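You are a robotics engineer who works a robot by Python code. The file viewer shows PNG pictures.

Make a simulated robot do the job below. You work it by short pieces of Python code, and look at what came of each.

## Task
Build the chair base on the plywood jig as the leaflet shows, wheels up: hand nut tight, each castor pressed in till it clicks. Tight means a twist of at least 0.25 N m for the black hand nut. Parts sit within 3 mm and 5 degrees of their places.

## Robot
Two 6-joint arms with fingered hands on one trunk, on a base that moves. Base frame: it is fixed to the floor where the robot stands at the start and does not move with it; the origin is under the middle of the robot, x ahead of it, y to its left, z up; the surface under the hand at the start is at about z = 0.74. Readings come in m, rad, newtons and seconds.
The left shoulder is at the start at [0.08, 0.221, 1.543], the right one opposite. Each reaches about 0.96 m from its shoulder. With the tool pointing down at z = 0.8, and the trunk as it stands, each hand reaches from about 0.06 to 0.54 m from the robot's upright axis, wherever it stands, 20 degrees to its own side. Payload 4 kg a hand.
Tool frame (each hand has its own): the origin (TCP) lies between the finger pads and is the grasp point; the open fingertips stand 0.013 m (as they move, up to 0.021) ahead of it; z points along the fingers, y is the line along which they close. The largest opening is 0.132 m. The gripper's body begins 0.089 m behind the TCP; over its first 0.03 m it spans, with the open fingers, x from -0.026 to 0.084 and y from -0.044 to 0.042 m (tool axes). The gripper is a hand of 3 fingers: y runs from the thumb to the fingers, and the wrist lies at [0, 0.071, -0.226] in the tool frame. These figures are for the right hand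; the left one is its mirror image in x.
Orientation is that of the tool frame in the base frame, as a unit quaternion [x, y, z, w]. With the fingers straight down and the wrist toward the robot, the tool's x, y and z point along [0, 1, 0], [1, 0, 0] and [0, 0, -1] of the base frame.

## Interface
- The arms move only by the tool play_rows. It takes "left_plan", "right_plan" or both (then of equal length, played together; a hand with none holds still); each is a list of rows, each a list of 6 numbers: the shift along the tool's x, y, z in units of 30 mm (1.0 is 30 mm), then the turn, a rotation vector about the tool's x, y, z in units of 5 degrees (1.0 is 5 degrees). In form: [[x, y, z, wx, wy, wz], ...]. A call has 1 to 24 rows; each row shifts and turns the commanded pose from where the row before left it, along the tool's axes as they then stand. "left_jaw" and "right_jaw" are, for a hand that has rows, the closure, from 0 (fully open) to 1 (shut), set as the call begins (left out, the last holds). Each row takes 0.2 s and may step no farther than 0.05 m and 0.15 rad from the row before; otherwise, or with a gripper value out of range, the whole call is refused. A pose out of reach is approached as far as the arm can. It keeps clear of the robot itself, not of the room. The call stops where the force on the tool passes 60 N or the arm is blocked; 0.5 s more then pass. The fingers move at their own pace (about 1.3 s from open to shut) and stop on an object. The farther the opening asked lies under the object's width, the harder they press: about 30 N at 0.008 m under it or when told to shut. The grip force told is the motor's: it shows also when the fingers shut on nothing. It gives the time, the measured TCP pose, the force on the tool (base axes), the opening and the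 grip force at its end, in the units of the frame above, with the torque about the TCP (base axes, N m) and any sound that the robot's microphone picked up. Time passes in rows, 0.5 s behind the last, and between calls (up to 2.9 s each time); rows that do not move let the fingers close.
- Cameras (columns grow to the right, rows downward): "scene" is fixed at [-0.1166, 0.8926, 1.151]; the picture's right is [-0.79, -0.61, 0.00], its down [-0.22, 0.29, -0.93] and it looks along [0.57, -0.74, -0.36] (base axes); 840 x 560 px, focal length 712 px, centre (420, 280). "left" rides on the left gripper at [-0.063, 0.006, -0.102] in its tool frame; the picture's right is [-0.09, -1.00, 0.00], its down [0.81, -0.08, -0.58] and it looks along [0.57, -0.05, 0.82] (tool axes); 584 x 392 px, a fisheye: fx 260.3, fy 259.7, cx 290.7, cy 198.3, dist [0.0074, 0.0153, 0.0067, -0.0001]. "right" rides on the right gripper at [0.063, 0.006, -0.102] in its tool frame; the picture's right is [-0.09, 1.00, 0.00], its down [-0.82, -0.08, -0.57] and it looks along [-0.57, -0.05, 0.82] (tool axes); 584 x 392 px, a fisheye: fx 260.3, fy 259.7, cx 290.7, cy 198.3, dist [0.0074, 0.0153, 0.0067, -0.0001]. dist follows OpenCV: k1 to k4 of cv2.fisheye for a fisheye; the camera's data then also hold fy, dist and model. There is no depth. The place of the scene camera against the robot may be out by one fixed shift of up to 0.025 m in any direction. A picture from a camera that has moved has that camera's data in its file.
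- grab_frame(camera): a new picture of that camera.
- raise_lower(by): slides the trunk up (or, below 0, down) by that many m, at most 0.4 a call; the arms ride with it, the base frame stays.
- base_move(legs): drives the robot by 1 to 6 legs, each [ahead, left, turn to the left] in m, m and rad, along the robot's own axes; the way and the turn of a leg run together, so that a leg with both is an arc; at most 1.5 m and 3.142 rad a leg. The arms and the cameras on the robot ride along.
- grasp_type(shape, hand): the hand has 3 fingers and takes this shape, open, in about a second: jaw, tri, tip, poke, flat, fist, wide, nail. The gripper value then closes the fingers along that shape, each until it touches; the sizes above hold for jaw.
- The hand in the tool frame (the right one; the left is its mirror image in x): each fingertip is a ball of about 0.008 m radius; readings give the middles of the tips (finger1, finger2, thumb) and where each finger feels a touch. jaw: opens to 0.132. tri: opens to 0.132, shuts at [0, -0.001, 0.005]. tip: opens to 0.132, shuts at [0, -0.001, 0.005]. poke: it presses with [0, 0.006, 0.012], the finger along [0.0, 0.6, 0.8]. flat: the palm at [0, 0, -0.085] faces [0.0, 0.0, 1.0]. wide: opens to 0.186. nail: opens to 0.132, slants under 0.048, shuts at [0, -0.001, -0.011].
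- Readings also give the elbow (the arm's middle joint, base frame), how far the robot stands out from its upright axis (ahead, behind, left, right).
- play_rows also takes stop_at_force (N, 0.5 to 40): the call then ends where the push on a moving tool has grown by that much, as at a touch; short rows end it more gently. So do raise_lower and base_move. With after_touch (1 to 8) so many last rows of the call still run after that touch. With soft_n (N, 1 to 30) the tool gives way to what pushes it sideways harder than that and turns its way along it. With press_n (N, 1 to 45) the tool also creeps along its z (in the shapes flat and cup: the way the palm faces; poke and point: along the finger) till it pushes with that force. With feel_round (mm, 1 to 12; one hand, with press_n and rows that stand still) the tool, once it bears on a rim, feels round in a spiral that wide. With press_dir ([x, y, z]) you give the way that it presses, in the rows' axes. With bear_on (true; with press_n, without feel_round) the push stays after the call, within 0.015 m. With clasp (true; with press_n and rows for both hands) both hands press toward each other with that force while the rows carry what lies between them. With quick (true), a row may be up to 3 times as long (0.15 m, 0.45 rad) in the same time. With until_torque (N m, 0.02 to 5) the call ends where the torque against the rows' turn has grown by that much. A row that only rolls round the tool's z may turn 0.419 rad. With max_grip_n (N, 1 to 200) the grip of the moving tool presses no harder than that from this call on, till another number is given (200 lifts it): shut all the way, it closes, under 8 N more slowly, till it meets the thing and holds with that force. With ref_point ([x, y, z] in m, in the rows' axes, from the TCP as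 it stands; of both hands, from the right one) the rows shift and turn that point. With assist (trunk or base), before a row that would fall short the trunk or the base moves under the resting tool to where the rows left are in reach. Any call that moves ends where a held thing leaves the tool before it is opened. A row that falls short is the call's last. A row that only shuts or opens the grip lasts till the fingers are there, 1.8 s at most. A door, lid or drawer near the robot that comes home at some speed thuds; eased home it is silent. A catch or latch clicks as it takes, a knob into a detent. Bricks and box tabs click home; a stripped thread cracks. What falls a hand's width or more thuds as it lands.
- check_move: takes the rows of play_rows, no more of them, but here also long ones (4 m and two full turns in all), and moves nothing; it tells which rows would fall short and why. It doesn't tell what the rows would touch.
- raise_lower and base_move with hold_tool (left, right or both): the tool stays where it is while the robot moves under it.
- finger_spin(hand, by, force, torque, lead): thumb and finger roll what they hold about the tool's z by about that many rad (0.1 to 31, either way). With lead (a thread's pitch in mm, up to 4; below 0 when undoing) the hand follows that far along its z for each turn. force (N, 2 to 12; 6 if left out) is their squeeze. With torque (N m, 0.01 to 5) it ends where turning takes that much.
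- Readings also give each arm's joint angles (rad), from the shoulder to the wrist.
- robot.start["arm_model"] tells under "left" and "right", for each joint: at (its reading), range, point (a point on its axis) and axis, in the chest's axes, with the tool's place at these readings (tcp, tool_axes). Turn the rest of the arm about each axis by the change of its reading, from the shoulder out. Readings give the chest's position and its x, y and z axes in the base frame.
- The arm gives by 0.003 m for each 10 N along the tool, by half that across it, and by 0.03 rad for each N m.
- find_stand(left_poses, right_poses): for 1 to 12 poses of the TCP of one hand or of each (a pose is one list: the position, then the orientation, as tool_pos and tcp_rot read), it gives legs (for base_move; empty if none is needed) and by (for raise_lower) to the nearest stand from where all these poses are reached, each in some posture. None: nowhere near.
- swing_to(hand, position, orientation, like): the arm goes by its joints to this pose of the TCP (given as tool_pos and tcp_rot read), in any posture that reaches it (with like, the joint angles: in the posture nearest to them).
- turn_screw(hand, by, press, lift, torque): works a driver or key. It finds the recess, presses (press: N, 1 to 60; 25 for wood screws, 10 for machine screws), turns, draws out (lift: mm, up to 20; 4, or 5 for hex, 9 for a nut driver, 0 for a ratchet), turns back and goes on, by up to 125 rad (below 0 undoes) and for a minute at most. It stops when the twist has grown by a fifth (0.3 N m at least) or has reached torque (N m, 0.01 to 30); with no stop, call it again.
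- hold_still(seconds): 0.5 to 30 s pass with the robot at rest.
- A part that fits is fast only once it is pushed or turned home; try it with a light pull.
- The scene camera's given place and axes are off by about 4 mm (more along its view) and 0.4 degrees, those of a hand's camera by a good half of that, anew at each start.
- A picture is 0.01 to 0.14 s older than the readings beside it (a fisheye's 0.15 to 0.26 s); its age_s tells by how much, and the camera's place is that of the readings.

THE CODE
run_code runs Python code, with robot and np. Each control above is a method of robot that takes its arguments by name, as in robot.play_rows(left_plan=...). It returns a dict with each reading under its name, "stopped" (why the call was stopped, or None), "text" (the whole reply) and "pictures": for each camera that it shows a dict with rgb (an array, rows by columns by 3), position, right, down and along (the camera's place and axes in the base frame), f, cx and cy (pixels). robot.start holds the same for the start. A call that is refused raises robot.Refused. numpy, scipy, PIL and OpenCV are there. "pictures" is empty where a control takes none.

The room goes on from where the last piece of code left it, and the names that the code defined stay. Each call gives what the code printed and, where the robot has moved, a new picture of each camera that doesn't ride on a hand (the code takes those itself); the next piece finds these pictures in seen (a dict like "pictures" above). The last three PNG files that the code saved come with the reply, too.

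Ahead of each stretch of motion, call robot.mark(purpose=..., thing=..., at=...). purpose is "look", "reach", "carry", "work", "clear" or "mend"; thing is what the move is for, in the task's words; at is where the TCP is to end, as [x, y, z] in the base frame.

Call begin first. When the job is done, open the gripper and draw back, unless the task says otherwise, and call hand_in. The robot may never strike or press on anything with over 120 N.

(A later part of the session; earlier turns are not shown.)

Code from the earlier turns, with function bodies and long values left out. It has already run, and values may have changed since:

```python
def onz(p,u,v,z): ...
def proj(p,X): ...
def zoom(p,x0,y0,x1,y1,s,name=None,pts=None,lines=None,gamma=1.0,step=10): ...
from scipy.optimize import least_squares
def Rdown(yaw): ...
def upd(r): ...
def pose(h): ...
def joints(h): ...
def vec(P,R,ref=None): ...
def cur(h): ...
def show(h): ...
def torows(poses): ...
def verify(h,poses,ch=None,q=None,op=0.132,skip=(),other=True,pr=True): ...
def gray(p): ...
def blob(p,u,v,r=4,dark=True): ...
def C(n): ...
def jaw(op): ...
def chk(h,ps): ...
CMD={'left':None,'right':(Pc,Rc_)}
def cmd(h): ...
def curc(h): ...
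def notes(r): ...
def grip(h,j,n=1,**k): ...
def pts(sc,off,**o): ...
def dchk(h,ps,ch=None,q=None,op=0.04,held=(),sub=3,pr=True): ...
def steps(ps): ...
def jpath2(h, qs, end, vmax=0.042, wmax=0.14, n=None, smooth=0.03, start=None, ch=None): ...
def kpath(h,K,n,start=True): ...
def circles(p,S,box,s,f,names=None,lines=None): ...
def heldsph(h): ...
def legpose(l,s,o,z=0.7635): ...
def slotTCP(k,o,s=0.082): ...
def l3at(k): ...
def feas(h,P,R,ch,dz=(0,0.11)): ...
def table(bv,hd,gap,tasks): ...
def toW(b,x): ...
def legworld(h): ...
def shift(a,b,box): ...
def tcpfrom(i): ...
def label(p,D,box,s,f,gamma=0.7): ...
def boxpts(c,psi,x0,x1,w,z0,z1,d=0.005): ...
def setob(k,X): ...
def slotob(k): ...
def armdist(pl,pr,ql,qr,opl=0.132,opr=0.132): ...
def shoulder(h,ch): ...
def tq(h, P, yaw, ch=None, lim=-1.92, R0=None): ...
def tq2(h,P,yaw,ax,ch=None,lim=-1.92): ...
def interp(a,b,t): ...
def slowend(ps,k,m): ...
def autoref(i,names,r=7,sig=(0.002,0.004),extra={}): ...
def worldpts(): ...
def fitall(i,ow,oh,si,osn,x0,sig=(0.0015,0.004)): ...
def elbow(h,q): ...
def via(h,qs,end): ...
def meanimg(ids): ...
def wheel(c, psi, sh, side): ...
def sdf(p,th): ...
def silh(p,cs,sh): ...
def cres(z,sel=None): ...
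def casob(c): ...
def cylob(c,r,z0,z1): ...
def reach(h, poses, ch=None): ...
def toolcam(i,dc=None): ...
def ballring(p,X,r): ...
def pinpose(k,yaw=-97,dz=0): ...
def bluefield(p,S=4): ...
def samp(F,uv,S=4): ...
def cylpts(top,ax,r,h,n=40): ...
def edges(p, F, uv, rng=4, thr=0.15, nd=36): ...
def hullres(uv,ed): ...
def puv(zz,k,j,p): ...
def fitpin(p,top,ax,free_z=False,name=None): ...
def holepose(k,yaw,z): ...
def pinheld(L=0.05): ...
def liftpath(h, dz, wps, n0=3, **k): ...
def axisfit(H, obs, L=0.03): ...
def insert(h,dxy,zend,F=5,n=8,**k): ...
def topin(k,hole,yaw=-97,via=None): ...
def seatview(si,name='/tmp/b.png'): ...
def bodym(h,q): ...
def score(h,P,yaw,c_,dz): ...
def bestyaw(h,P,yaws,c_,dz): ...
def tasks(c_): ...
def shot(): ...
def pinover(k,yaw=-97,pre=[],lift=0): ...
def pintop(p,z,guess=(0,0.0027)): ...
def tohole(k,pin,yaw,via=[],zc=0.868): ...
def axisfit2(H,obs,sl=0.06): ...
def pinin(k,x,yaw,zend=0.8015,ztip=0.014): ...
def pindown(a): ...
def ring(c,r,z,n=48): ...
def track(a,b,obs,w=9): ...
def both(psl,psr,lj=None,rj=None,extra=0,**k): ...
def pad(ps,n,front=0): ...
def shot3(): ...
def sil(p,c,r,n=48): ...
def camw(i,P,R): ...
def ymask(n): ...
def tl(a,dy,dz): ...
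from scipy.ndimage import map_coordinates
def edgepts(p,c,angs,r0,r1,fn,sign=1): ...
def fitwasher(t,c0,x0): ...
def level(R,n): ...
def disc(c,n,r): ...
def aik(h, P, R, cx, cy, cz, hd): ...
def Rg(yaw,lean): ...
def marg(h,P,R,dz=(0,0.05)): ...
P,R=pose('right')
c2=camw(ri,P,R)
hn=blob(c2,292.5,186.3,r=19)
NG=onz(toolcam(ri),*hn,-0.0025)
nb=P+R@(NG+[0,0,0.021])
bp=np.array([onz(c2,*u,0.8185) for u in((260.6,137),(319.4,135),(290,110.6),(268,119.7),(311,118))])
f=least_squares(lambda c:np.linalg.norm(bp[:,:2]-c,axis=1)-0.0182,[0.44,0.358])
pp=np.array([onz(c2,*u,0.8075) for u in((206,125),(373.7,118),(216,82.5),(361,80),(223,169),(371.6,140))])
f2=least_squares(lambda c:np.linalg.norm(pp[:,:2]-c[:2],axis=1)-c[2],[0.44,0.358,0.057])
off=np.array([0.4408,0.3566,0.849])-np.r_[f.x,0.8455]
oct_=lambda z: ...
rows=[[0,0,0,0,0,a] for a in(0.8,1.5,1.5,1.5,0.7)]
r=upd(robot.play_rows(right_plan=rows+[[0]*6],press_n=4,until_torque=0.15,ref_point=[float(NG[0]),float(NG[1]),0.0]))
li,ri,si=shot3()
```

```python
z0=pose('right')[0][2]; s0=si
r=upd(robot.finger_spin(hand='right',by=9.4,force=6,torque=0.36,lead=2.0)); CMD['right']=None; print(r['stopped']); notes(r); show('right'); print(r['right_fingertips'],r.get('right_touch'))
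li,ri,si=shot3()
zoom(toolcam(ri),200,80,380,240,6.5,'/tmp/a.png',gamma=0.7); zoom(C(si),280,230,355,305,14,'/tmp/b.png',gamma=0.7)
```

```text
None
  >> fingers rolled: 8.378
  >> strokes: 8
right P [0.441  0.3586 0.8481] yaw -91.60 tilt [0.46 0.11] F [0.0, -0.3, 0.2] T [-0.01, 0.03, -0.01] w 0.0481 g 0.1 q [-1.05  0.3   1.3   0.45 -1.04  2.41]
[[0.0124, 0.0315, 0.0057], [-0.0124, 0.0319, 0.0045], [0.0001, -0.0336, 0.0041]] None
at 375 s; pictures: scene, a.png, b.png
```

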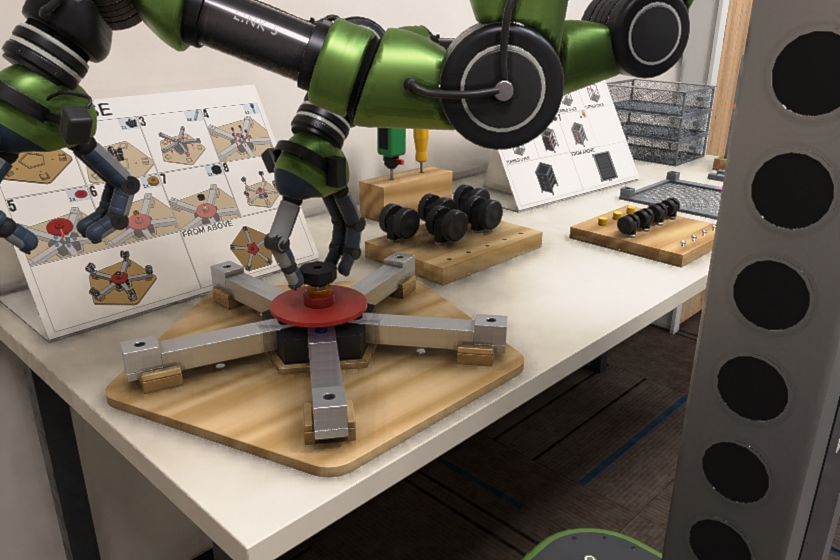

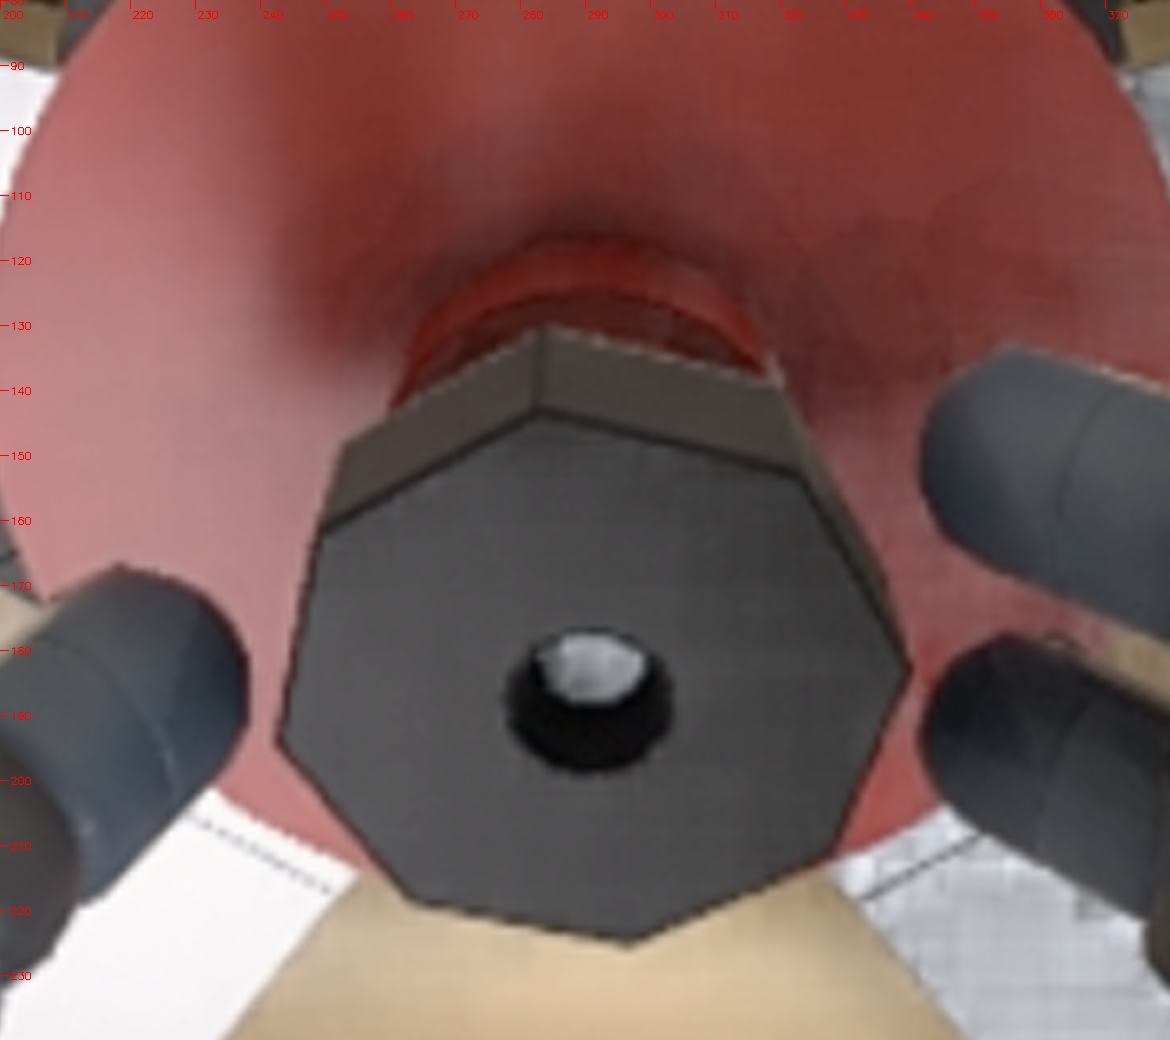

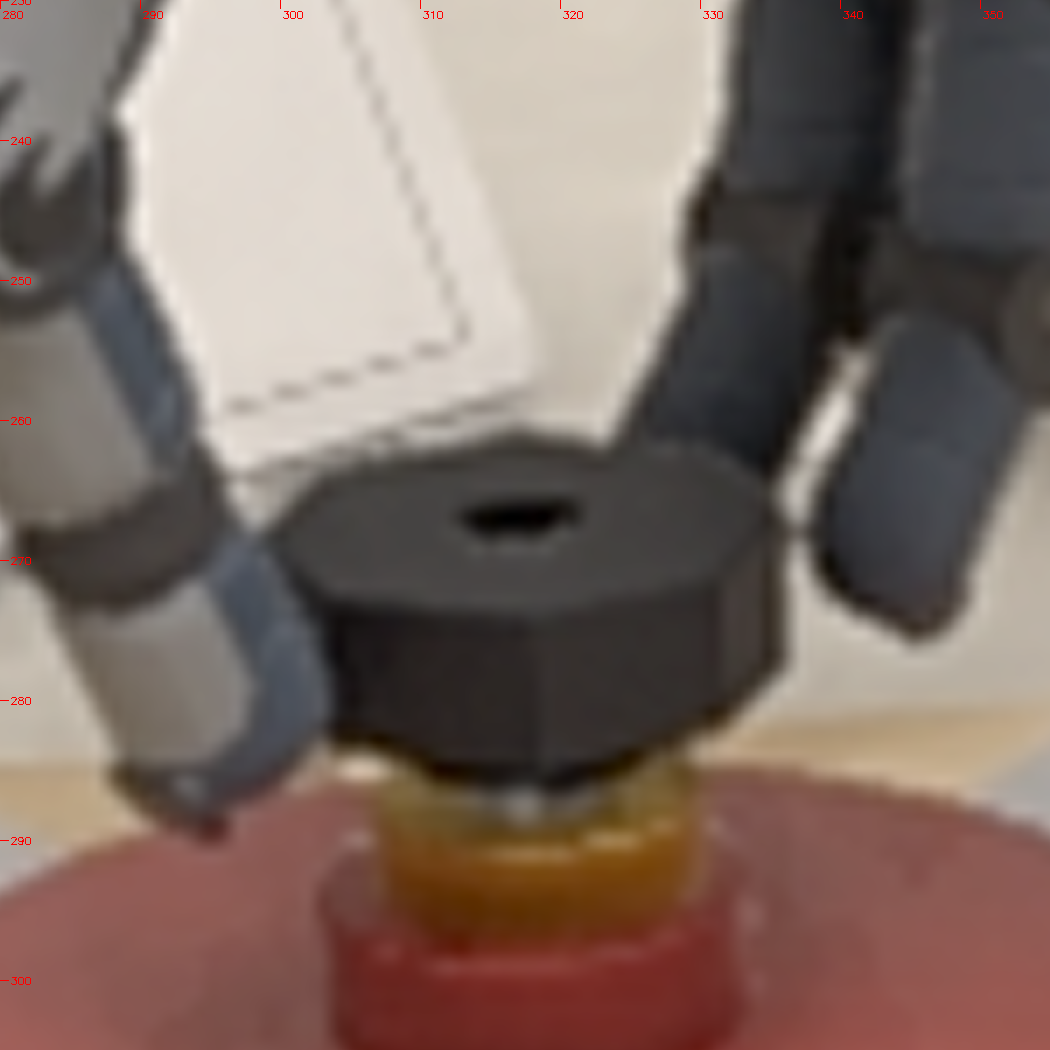

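```python
print('jig moved?',shift('S60',si,(100,340,260,420)),shift('S60',si,(440,300,530,380)))
def nutphase(i,z=-0.0034,c0=(290.8,187.8)):
    # heading of the nut's flats against the tool, from its top face outline
    t=toolcam(i); g=gray(t); c=onz(t,*blob(t,*c0,r=20),z) if c0 is None else onz(t,*c0,z); best=[]
    for ph in np.arange(0,45,0.5):
        s=0
        for k in range(8):
            a=np.radians(ph+45*k); n=np.array([np.cos(a),np.sin(a),0]); e=np.array([-n[1],n[0],0])
            if n[0]>0.5: continue
            X=c+np.linspace(-0.0075,0.0075,9)[:,None]*e; A=proj(t,X+0.0193*n); B=proj(t,X+0.0212*n)
            s+=np.abs(map_coordinates(g,A.T[::-1],order=1)-map_coordinates(g,B.T[::-1],order=1)).clip(0,40).sum()
        best.append((s,ph))
    return max(best)[1],c
t=toolcam(ri); oc3=pts(6.5,(200,80),a=(322,531),b=(537,414),c=(803,478),d=(912,672),e=(833,857),f=(629,944),g=(410,900),h=(278,742))
Xt=np.array([onz(t,*v,-0.0034) for v in oc3.values()]); c=Xt.mean(0); P,R=pose('right'); Xw=P+Xt@R.T; NA=Xw.mean(0)
an=np.degrees(np.arctan2(Xw[:,1]-NA[1],Xw[:,0]-NA[0])); ph=np.degrees(np.angle(np.exp(8j*np.radians(an)).mean()))/8
print('axis',NA.round(4),c.round(4),np.linalg.norm(Xt-c,axis=1).mean().round(4),'corners',ph,'flats at',[round(ph+22.5-45*k,1) for k in range(4)],nutphase(ri))
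Pc,Rc_=cmd('right'); print(Pc,vec(Pc,Rc_))
def npose(y,z): return (np.r_[(NAc-Rdown(y)@np.array([-0.0005,0.0004,0]))[:2],z],Rdown(y))
NAc=NA+(Pc-P)*0.5
ps=[cmd('right')]+[npose(y,0.848) for y in np.arange(-85,-10,5)]+[npose(y,0.846) for y in np.arange(-22,-107,-12)]
verify('right',ps,op=0.048,skip=('stud','boss','washer')); chk('right',ps); d=armdist([pose('left')]*len(ps),ps,joints('left'),joints('right'),0.06,0.048)
```

```text
jig moved? [ 0.02 -0.05] [ 0.02 -0.03]
axis [0.4399 0.3586 0.8515] [-0.0011  0.0001 -0.0034] 0.0221 corners 0.2922247989980119 flats at [np.float64(22.8), np.float64(-22.2), np.float64(-67.2), np.float64(-112.2)] (np.float64(20.0), array([-0.0007,  0.0001, -0.0034]))
[0.4419 0.3576 0.8481] [  0.4419   0.3576   0.8481 -91.6365   0.2382   0.2068]
right 23 rows; ikerr 0.0000 margin (0.27, 5, 23) dq 0.27 clear (0.018, 'plate', 'held', 16) other arm 0.065 qend [-1.08  0.29  1.31  0.26 -0.95  2.73]
every row is in reach
arms (0.067, 'fore3', 'hand', 23)
at 375 s; pictures: scene
```

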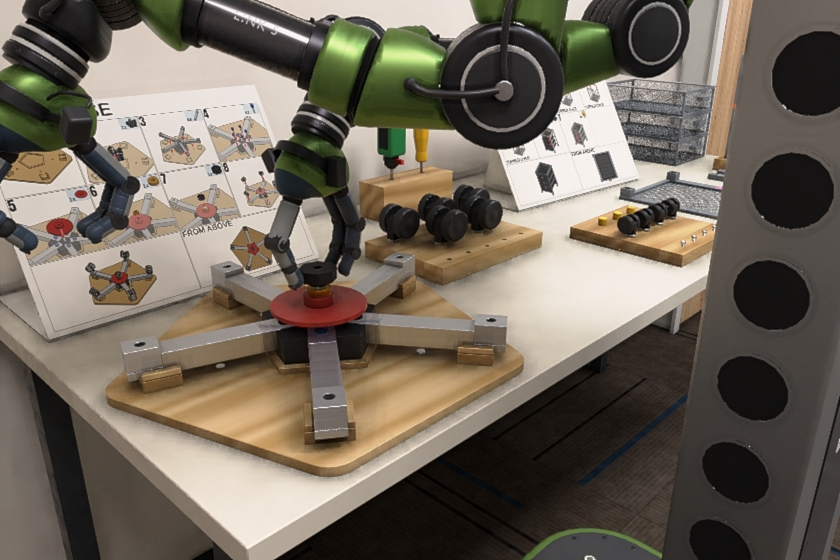

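```python
PROF=np.array([5,11,14,15,15,14,11,5])/90.
def roll(y0,y1,P,still=1,prof=PROF):
    ps=[cmd('right')]+[(P,Rdown(y0))]*still
    return ps+[(P,Rdown(y0+(y1-y0)*f)) for f in np.cumsum(prof)]
def rollrows(ps):
    rows=torows(ps)
    for i,r_ in enumerate(rows):
        if abs(r_[5])>0.5: rows[i]=[0,0,0,0,0,r_[5]]
    return rows
def rplay(ps,j,extra=0,**k):
    r=upd(robot.play_rows(right_plan=rollrows(ps)+[[0]*6]*extra,right_jaw=j,**k)); CMD['right']=None if r['stopped'] else ps[-1]
    w=cur('right'); print('  t %.1f'%r['clock'],w[:4].round(4),'F',r['right_force'],'T',r['right_torque'],'w',r['right_gripper_width'],r['right_grip_force'],r['stopped'] or ''); notes(r); return r
NZ=[0.848]
def stroke(y0,y1=-105,tq_=0.12):
    yc=curc('right')[3]; P=np.r_[NAc[:2],NZ[0]]
    r=rplay(roll(yc,y0,P),jaw(0.050))
    r=rplay(roll(y0,y1,P),1.0,max_grip_n=12,until_torque=tq_); NZ[0]-=0.0015*(y0-y1)/360; return r
robot.mark(purpose='work',thing='black hand nut',at=[0.440,0.358,0.844])
r=stroke(-22.2)
li,ri,si=shot3(); print('jig moved?',shift('S60',si,(100,340,260,420)),shift('S60',si,(440,300,530,380)))
zoom(toolcam(ri),200,80,380,240,6.5,'/tmp/a.png',gamma=0.7); zoom(C(si),280,230,355,305,14,'/tmp/b.png',gamma=0.7)
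```

```text
t 376.8 [  0.4403   0.358    0.8478 -22.3339] F [-0.7, -0.4, -0.1] T [0.03, 0.02, 0.01] w 0.0497 0.0 
  t 379.9 [   0.4411    0.3586    0.8489 -105.0605] F [4.3, -1.9, 0.9] T [0.01, -0.01, 0.02] w 0.0357 11.9 
jig moved? [-0.07  0.01] [-0.04 -0.16]
at 380 s; pictures: scene, a.png, b.png
```

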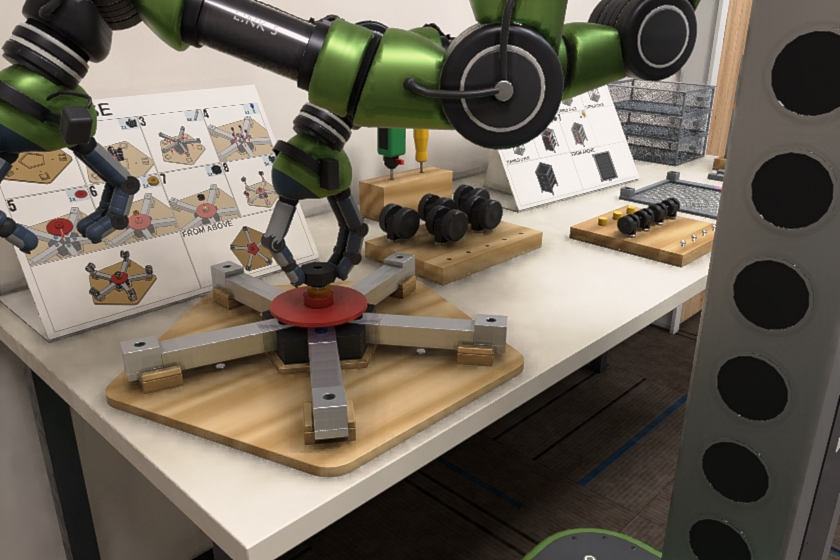

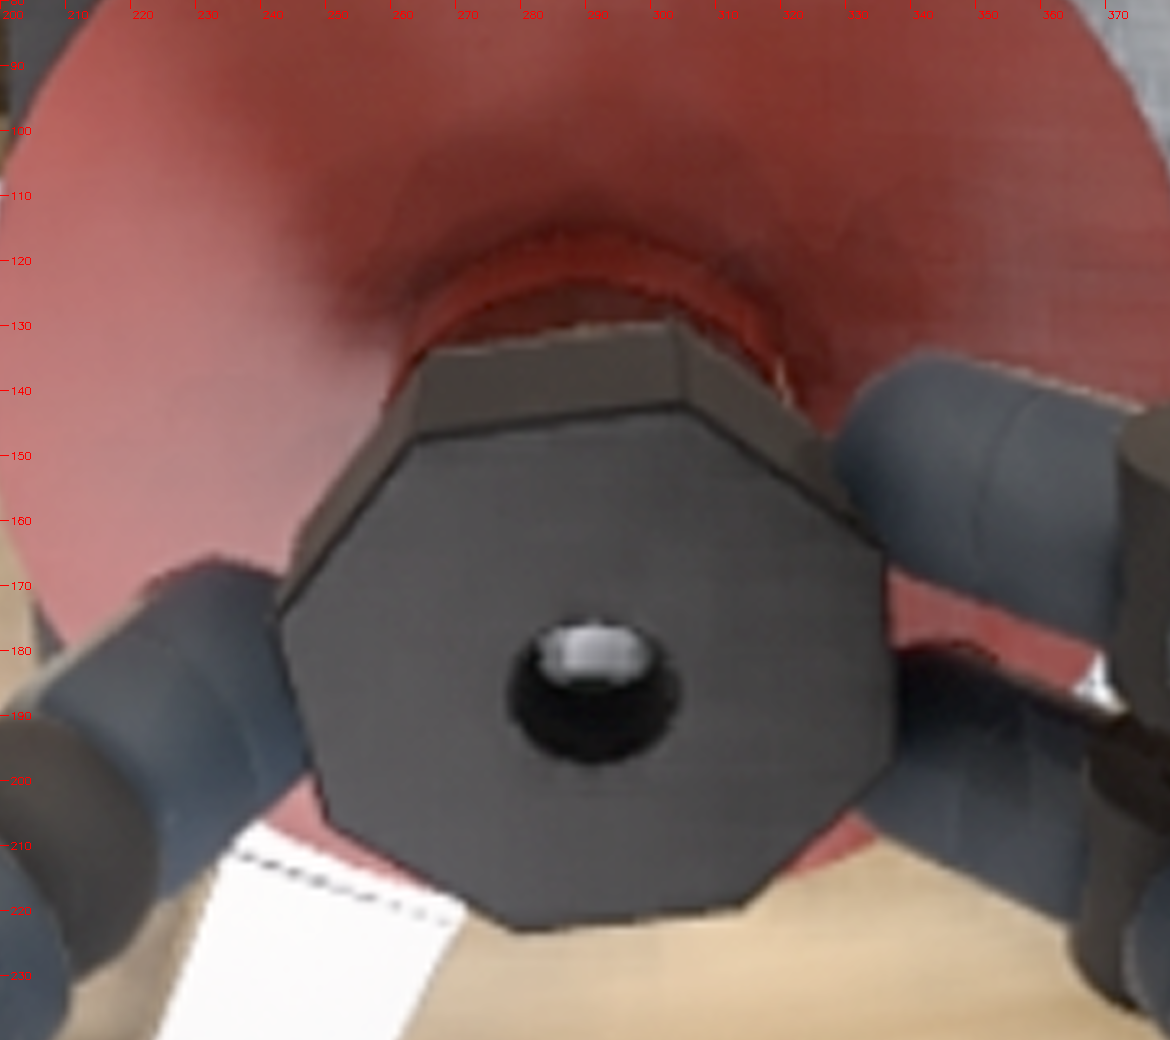

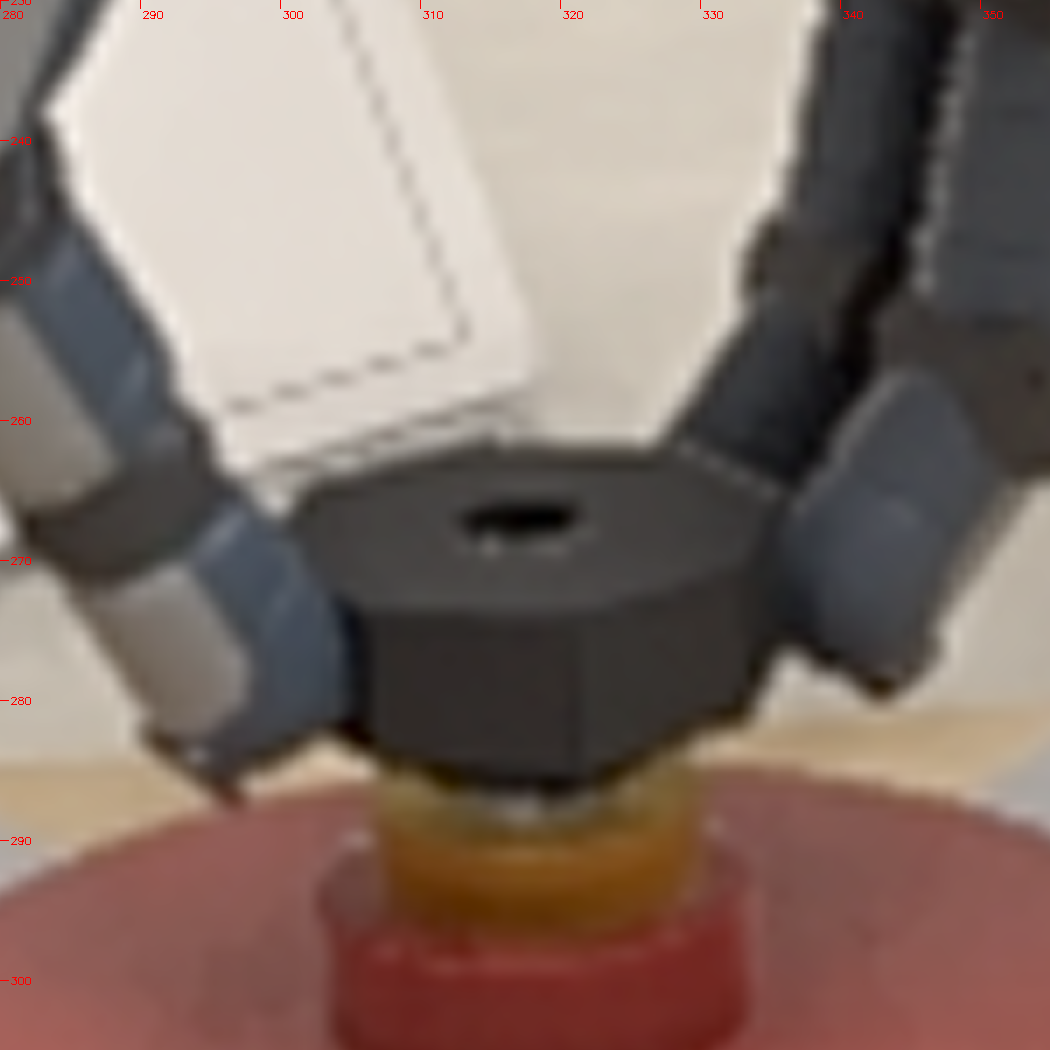

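```python
NAc=NAc+[0.0004,-0.0002,0]
for i in range(5):
    r=stroke(-15)
    if r['stopped'] or np.linalg.norm(r['right_force'])>8: break
li,ri,si=shot3(); print('jig moved?',shift('S60',si,(100,340,260,420)),shift('S60',si,(440,300,530,380)))
zoom(toolcam(ri),200,80,380,240,6.5,'/tmp/a.png',gamma=0.7); zoom(C(si),280,230,355,305,14,'/tmp/b.png',gamma=0.7)
```

```text
t 383.9 [  0.4412   0.359    0.8481 -14.9537] F [0.6, 0.0, -0.2] T [0.0, -0.01, 0.0] w 0.0496 0.1 
  t 386.7 [   0.4419    0.3583    0.8478 -105.0605] F [2.0, -0.8, -0.4] T [-0.06, -0.02, 0.04] w 0.0351 12.0 
  t 389.9 [  0.4388   0.3586   0.848  -14.8628] F [-0.6, 0.7, -0.8] T [0.0, -0.03, -0.01] w 0.0497 0.1 
  t 393.1 [   0.4409    0.3584    0.8462 -105.0605] F [2.8, 0.6, 0.9] T [0.03, -0.01, 0.02] w 0.0361 11.8 
  t 396.3 [  0.44     0.3575   0.8487 -14.7929] F [-0.2, 0.4, 0.7] T [-0.01, 0.01, 0.02] w 0.0494 0.0 
  t 399.1 [   0.4408    0.3579    0.8465 -104.9319] F [1.1, 1.5, -0.1] T [0.04, 0.0, 0.02] w 0.0355 12.0 
  t 402.2 [  0.4398   0.357    0.8469 -14.7929] F [-0.3, -0.9, 0.2] T [-0.01, -0.03, 0.01] w 0.0495 0.0 
  t 405.4 [   0.4408    0.3586    0.8462 -105.1741] F [2.6, 1.3, -0.1] T [-0.02, -0.01, 0.02] w 0.0353 12.4 
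  t 408.6 [  0.4411   0.3588   0.8467 -14.9537] F [0.9, -0.7, -0.2] T [-0.02, -0.02, 0.0] w 0.0494 0.2 
  t 411.6 [   0.4421    0.3592    0.8454 -104.8184] F [3.4, -1.3, -0.4] T [-0.08, -0.01, 0.04] w 0.035 12.4 
jig moved? [ 0.05 -0.03] [-0.09 -0.06]
at 412 s; pictures: scene, a.png, b.png
```

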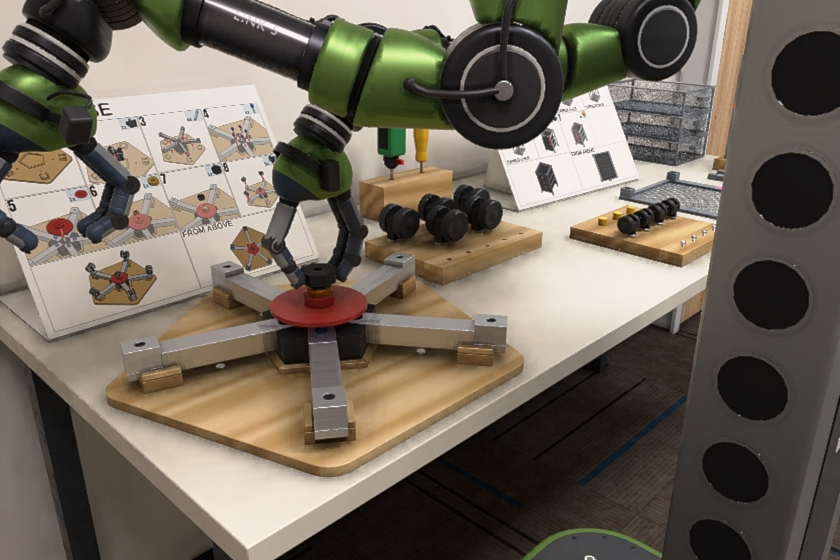

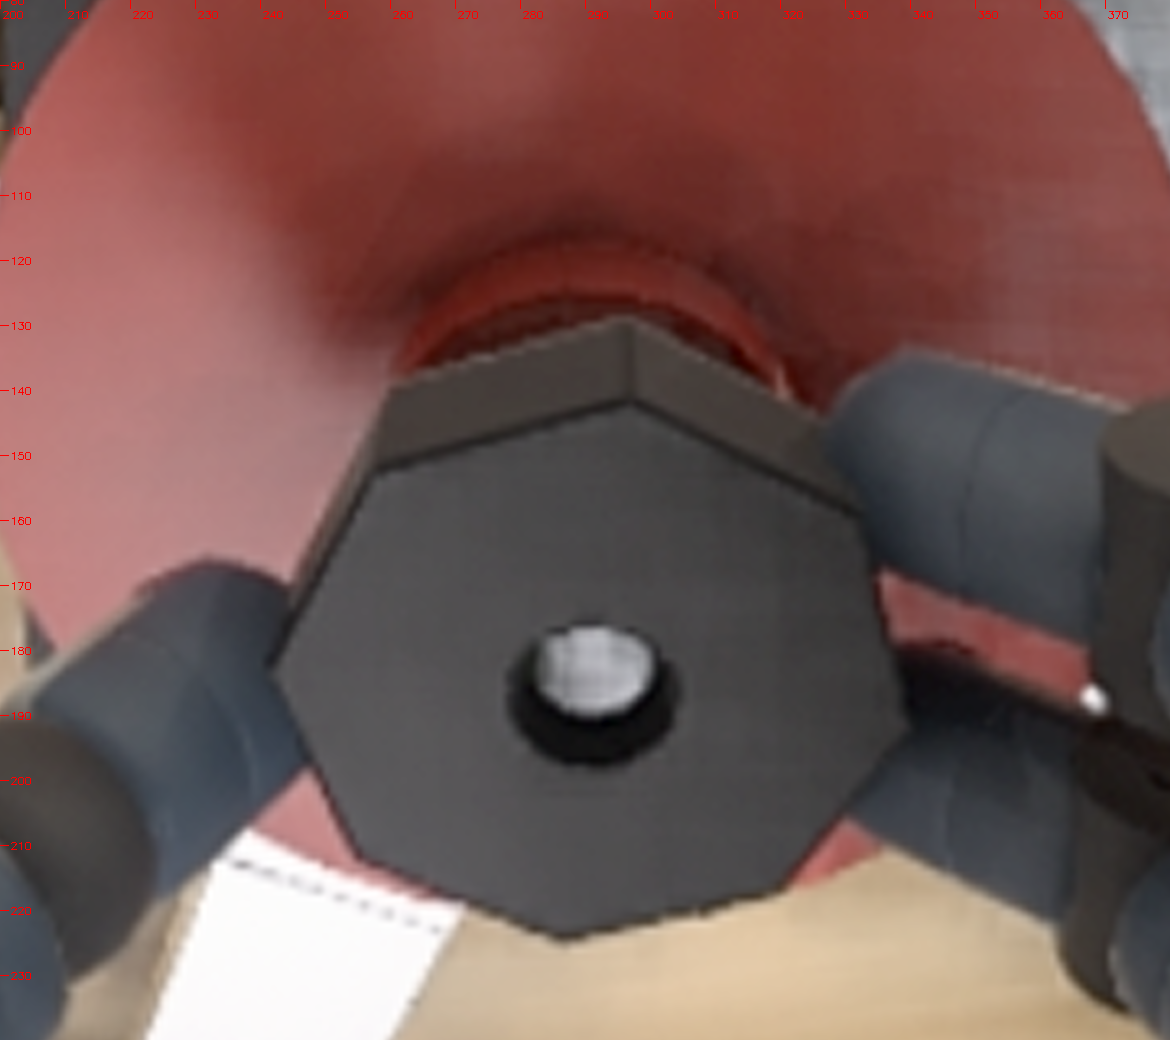

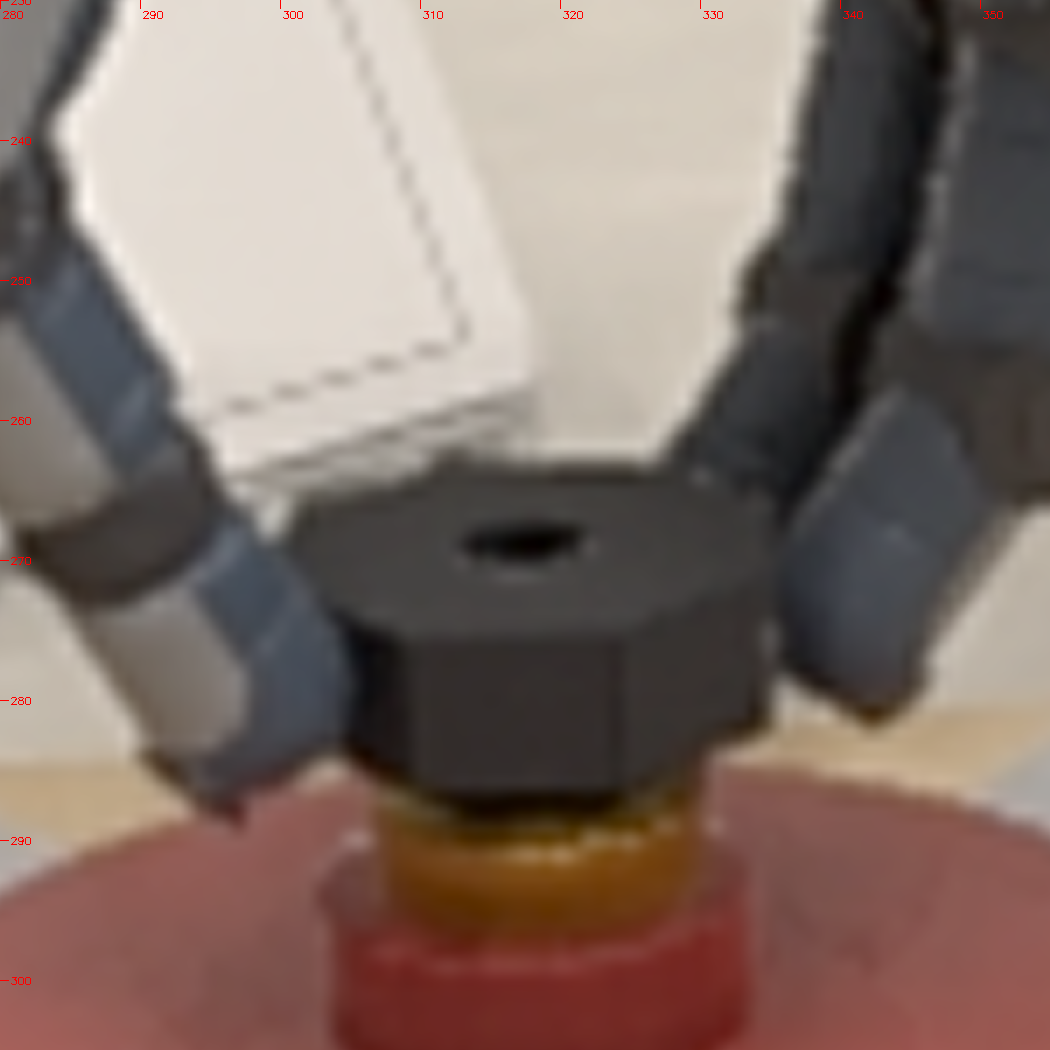

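```python
NAc=NAc+[0.0003,0,0]
for i in range(6):
    r=stroke(-15,tq_=0.10)
    if r['stopped'] or np.linalg.norm(r['right_force'])>8 or r['right_torque'][2]>0.1: break
li,ri,si=shot3(); print('jig moved?',shift('S60',si,(100,340,260,420)),shift('S60',si,(440,300,530,380)))
zoom(toolcam(ri),200,80,380,240,6.5,'/tmp/a.png',gamma=0.7); zoom(C(si),280,230,355,305,14,'/tmp/b.png',gamma=0.7)
```

```text
t 414.9 [  0.4417   0.3591   0.8456 -14.7022] F [0.3, 0.3, 0.5] T [0.0, -0.03, 0.0] w 0.0495 0.0 
  t 417.6 [   0.4424    0.3593    0.845  -105.2877] F [2.8, -2.6, 0.8] T [-0.05, 0.03, 0.04] w 0.0357 11.6 
  t 420.9 [  0.4404   0.3575   0.846  -14.8628] F [-0.2, 0.8, -0.1] T [0.01, -0.01, -0.01] w 0.0498 0.0 
  t 423.6 [   0.4424    0.3575    0.846  -104.9319] F [1.9, 0.7, -0.4] T [-0.06, -0.02, 0.07] w 0.0351 11.9 
  t 426.7 [  0.4405   0.3578   0.8461 -14.7929] F [-0.2, 0.7, -1.3] T [-0.01, -0.02, -0.02] w 0.0502 0.1 
  t 429.9 [   0.4409    0.3577    0.8458 -105.0605] F [3.0, 0.8, -0.3] T [0.0, -0.01, 0.04] w 0.036 12.3 
  t 433.2 [  0.4407   0.3592   0.8447 -14.7929] F [0.0, 0.2, -1.0] T [-0.03, 0.02, 0.0] w 0.0495 0.1 
  t 435.9 [   0.4421    0.3593    0.8442 -105.0605] F [2.0, 1.3, 0.4] T [-0.02, 0.01, 0.02] w 0.0353 12.5 
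  t 439.1 [  0.4397   0.3575   0.8425 -15.1143] F [0.5, 0.1, -0.1] T [0.03, 0.01, 0.01] w 0.049 0.0 
  t 442.2 [   0.4418    0.3599    0.8435 -104.5911] F [1.6, -0.1, 0.3] T [-0.05, 0.01, 0.1] w 0.0351 12.7 stopped in row 9 (right hand): the torque grew by the amount asked; the commanded pose is now the measured one
  >> stopped in row 9 (right hand): the torque grew by the amount asked; the commanded pose is now the measured one
jig moved? [-0.06 -0.02] [ 0.02 -0.02]
at 442 s; pictures: scene, a.png, b.png
```

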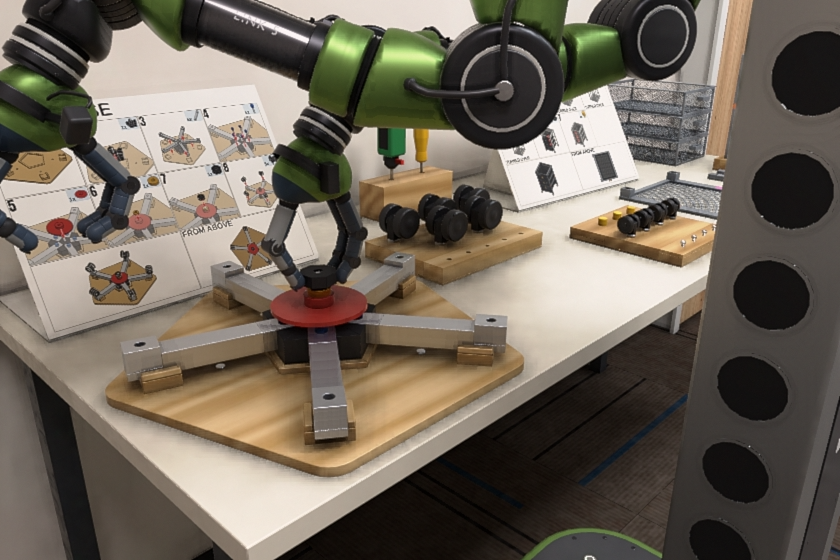

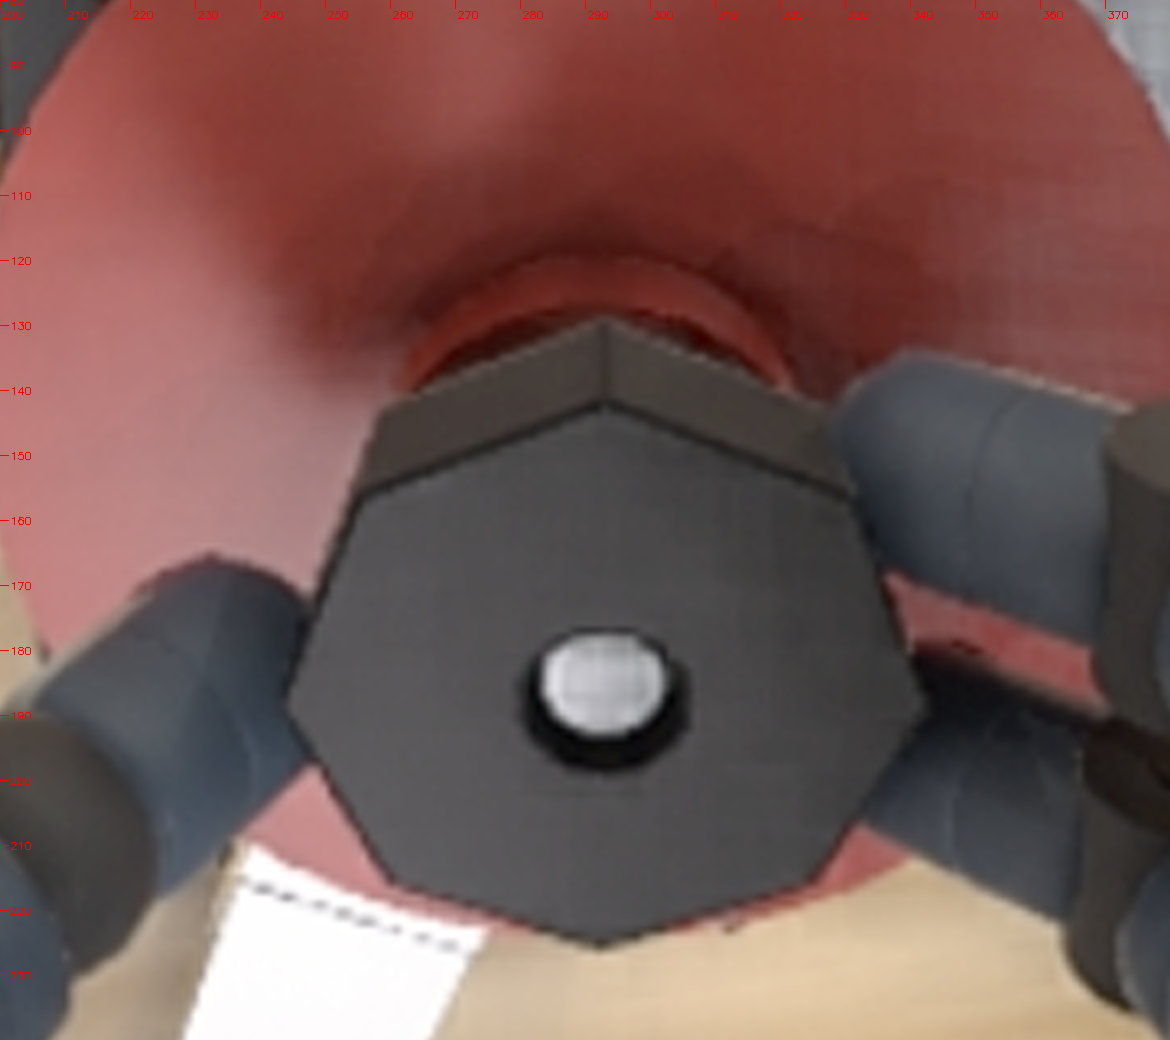

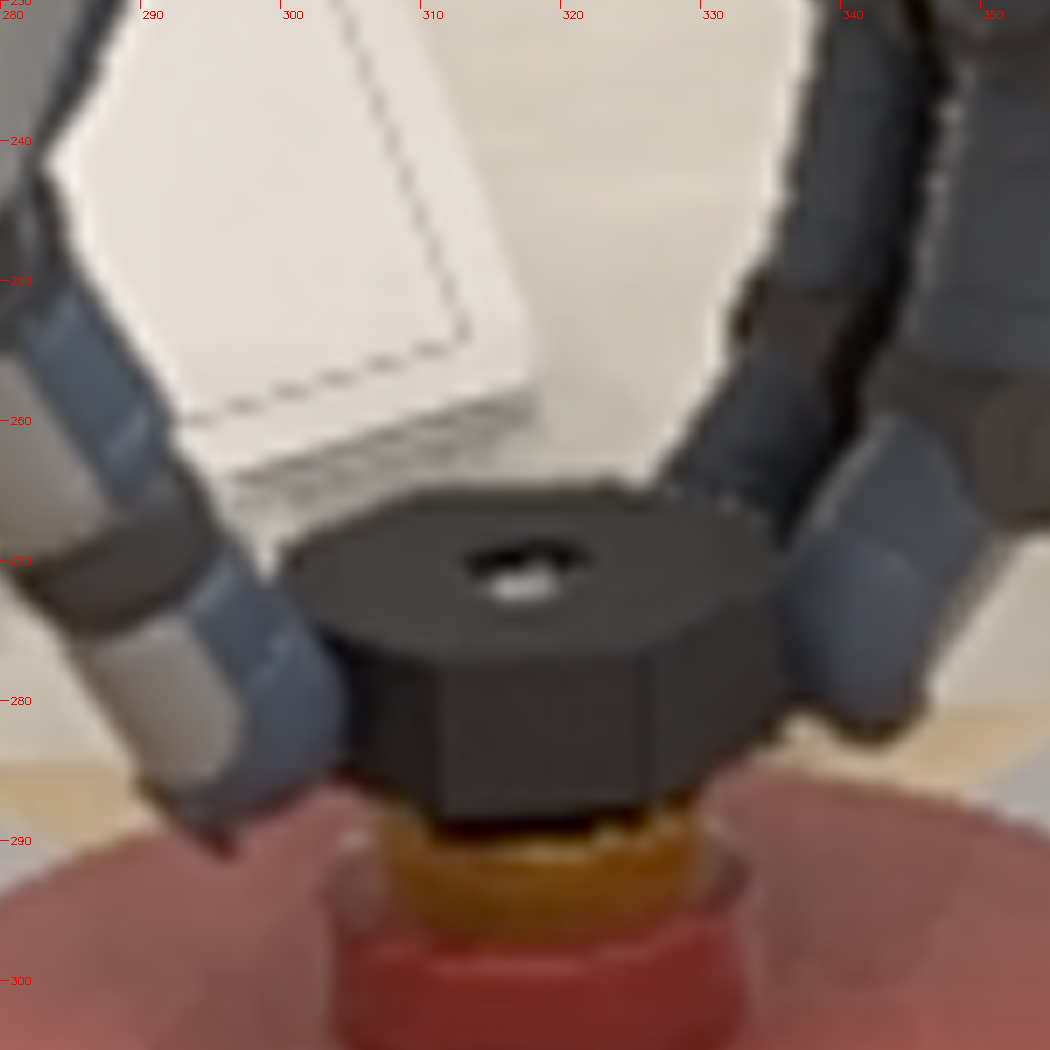

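```python
t=toolcam(ri); oc3=pts(6.5,(200,80),a=(360,499),b=(604,403),c=(853,498),d=(925,704),e=(815,880),f=(602,948),g=(392,884),h=(286,706))
Xt=np.array([onz(t,*v,-0.003) for v in oc3.values()]); P,R=pose('right'); Xw=P+Xt@R.T; NA2=Xw.mean(0)
an=np.degrees(np.arctan2(Xw[:,1]-NA2[1],Xw[:,0]-NA2[0])); ph=np.degrees(np.angle(np.exp(8j*np.radians(an)).mean()))/8
fl=[ph+22.5-45*k for k in range(4)]; y0=[f for f in fl if -62<f<=-17][0]; print(NA2.round(4),fl,y0)
P_=np.r_[NAc[:2]+[-0.0003,0.0002],0.8437]; yc=curc('right')[3]
r=rplay(roll(yc,y0,P_,prof=np.array([5,12,16,16,12,5])/66.),jaw(0.050))
r=grip('right',1.0,n=1,max_grip_n=25)
n=min(22,int((y0+104)/3))
r=rplay(roll(y0,y0-3*n,P_,still=0,prof=np.ones(n)/n),1.0,until_torque=0.36)
r=upd(robot.hold_still(seconds=0.5)); print(r['right_torque'],r.get('right_mean force'))
li,ri,si=shot3(); print('jig moved?',shift('S60',si,(100,340,260,420)),shift('S60',si,(440,300,530,380)))
zoom(toolcam(ri),200,80,380,240,6.5,'/tmp/a.png',gamma=0.7); zoom(C(si),280,230,355,305,14,'/tmp/b.png',gamma=0.7)
```

```text
[0.4402 0.3593 0.8465] [np.float64(2.322085841185352), np.float64(-42.677914158814644), np.float64(-87.67791415881464), np.float64(-132.67791415881464)] -42.677914158814644
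  t 444.1 [  0.4399   0.3571   0.8434 -42.8659] F [0.1, 0.6, 0.2] T [0.03, -0.03, 0.0] w 0.0498 0.1 
right P [0.441  0.3579 0.8433] yaw -42.61 tilt [-0.1  -0.05] F [-1.3, 0.0, 0.2] T [-0.03, -0.08, -0.07] w 0.0358 g 24.7 q [-1.    0.47  1.04  0.7  -1.49  1.57]
  tips [[0.0115, 0.0252, 0.0047], [-0.012, 0.0253, 0.005], [0.0005, -0.0253, 0.0038]] touch [[0.0075, 0.0207, 0.0055], [-0.0079, 0.0206, 0.0046], [-0.0001, -0.0201, 0.0031]]
  t 452.7 [  0.4394   0.3589   0.8434 -99.4036] F [-1.5, 2.0, -0.1] T [-0.04, -0.02, 0.24] w 0.0347 25.3 stopped in row 20 (right hand): the torque grew by the amount asked; the commanded pose is now the measured one
  >> stopped in row 20 (right hand): the torque grew by the amount asked; the commanded pose is now the measured one
[-0.03, 0.02, 0.19] [-1.1, 1.02, -0.06]
jig moved? [ 0.1  -0.06] [-0.02 -0.12]
at 453 s; pictures: scene, a.png, b.png
```

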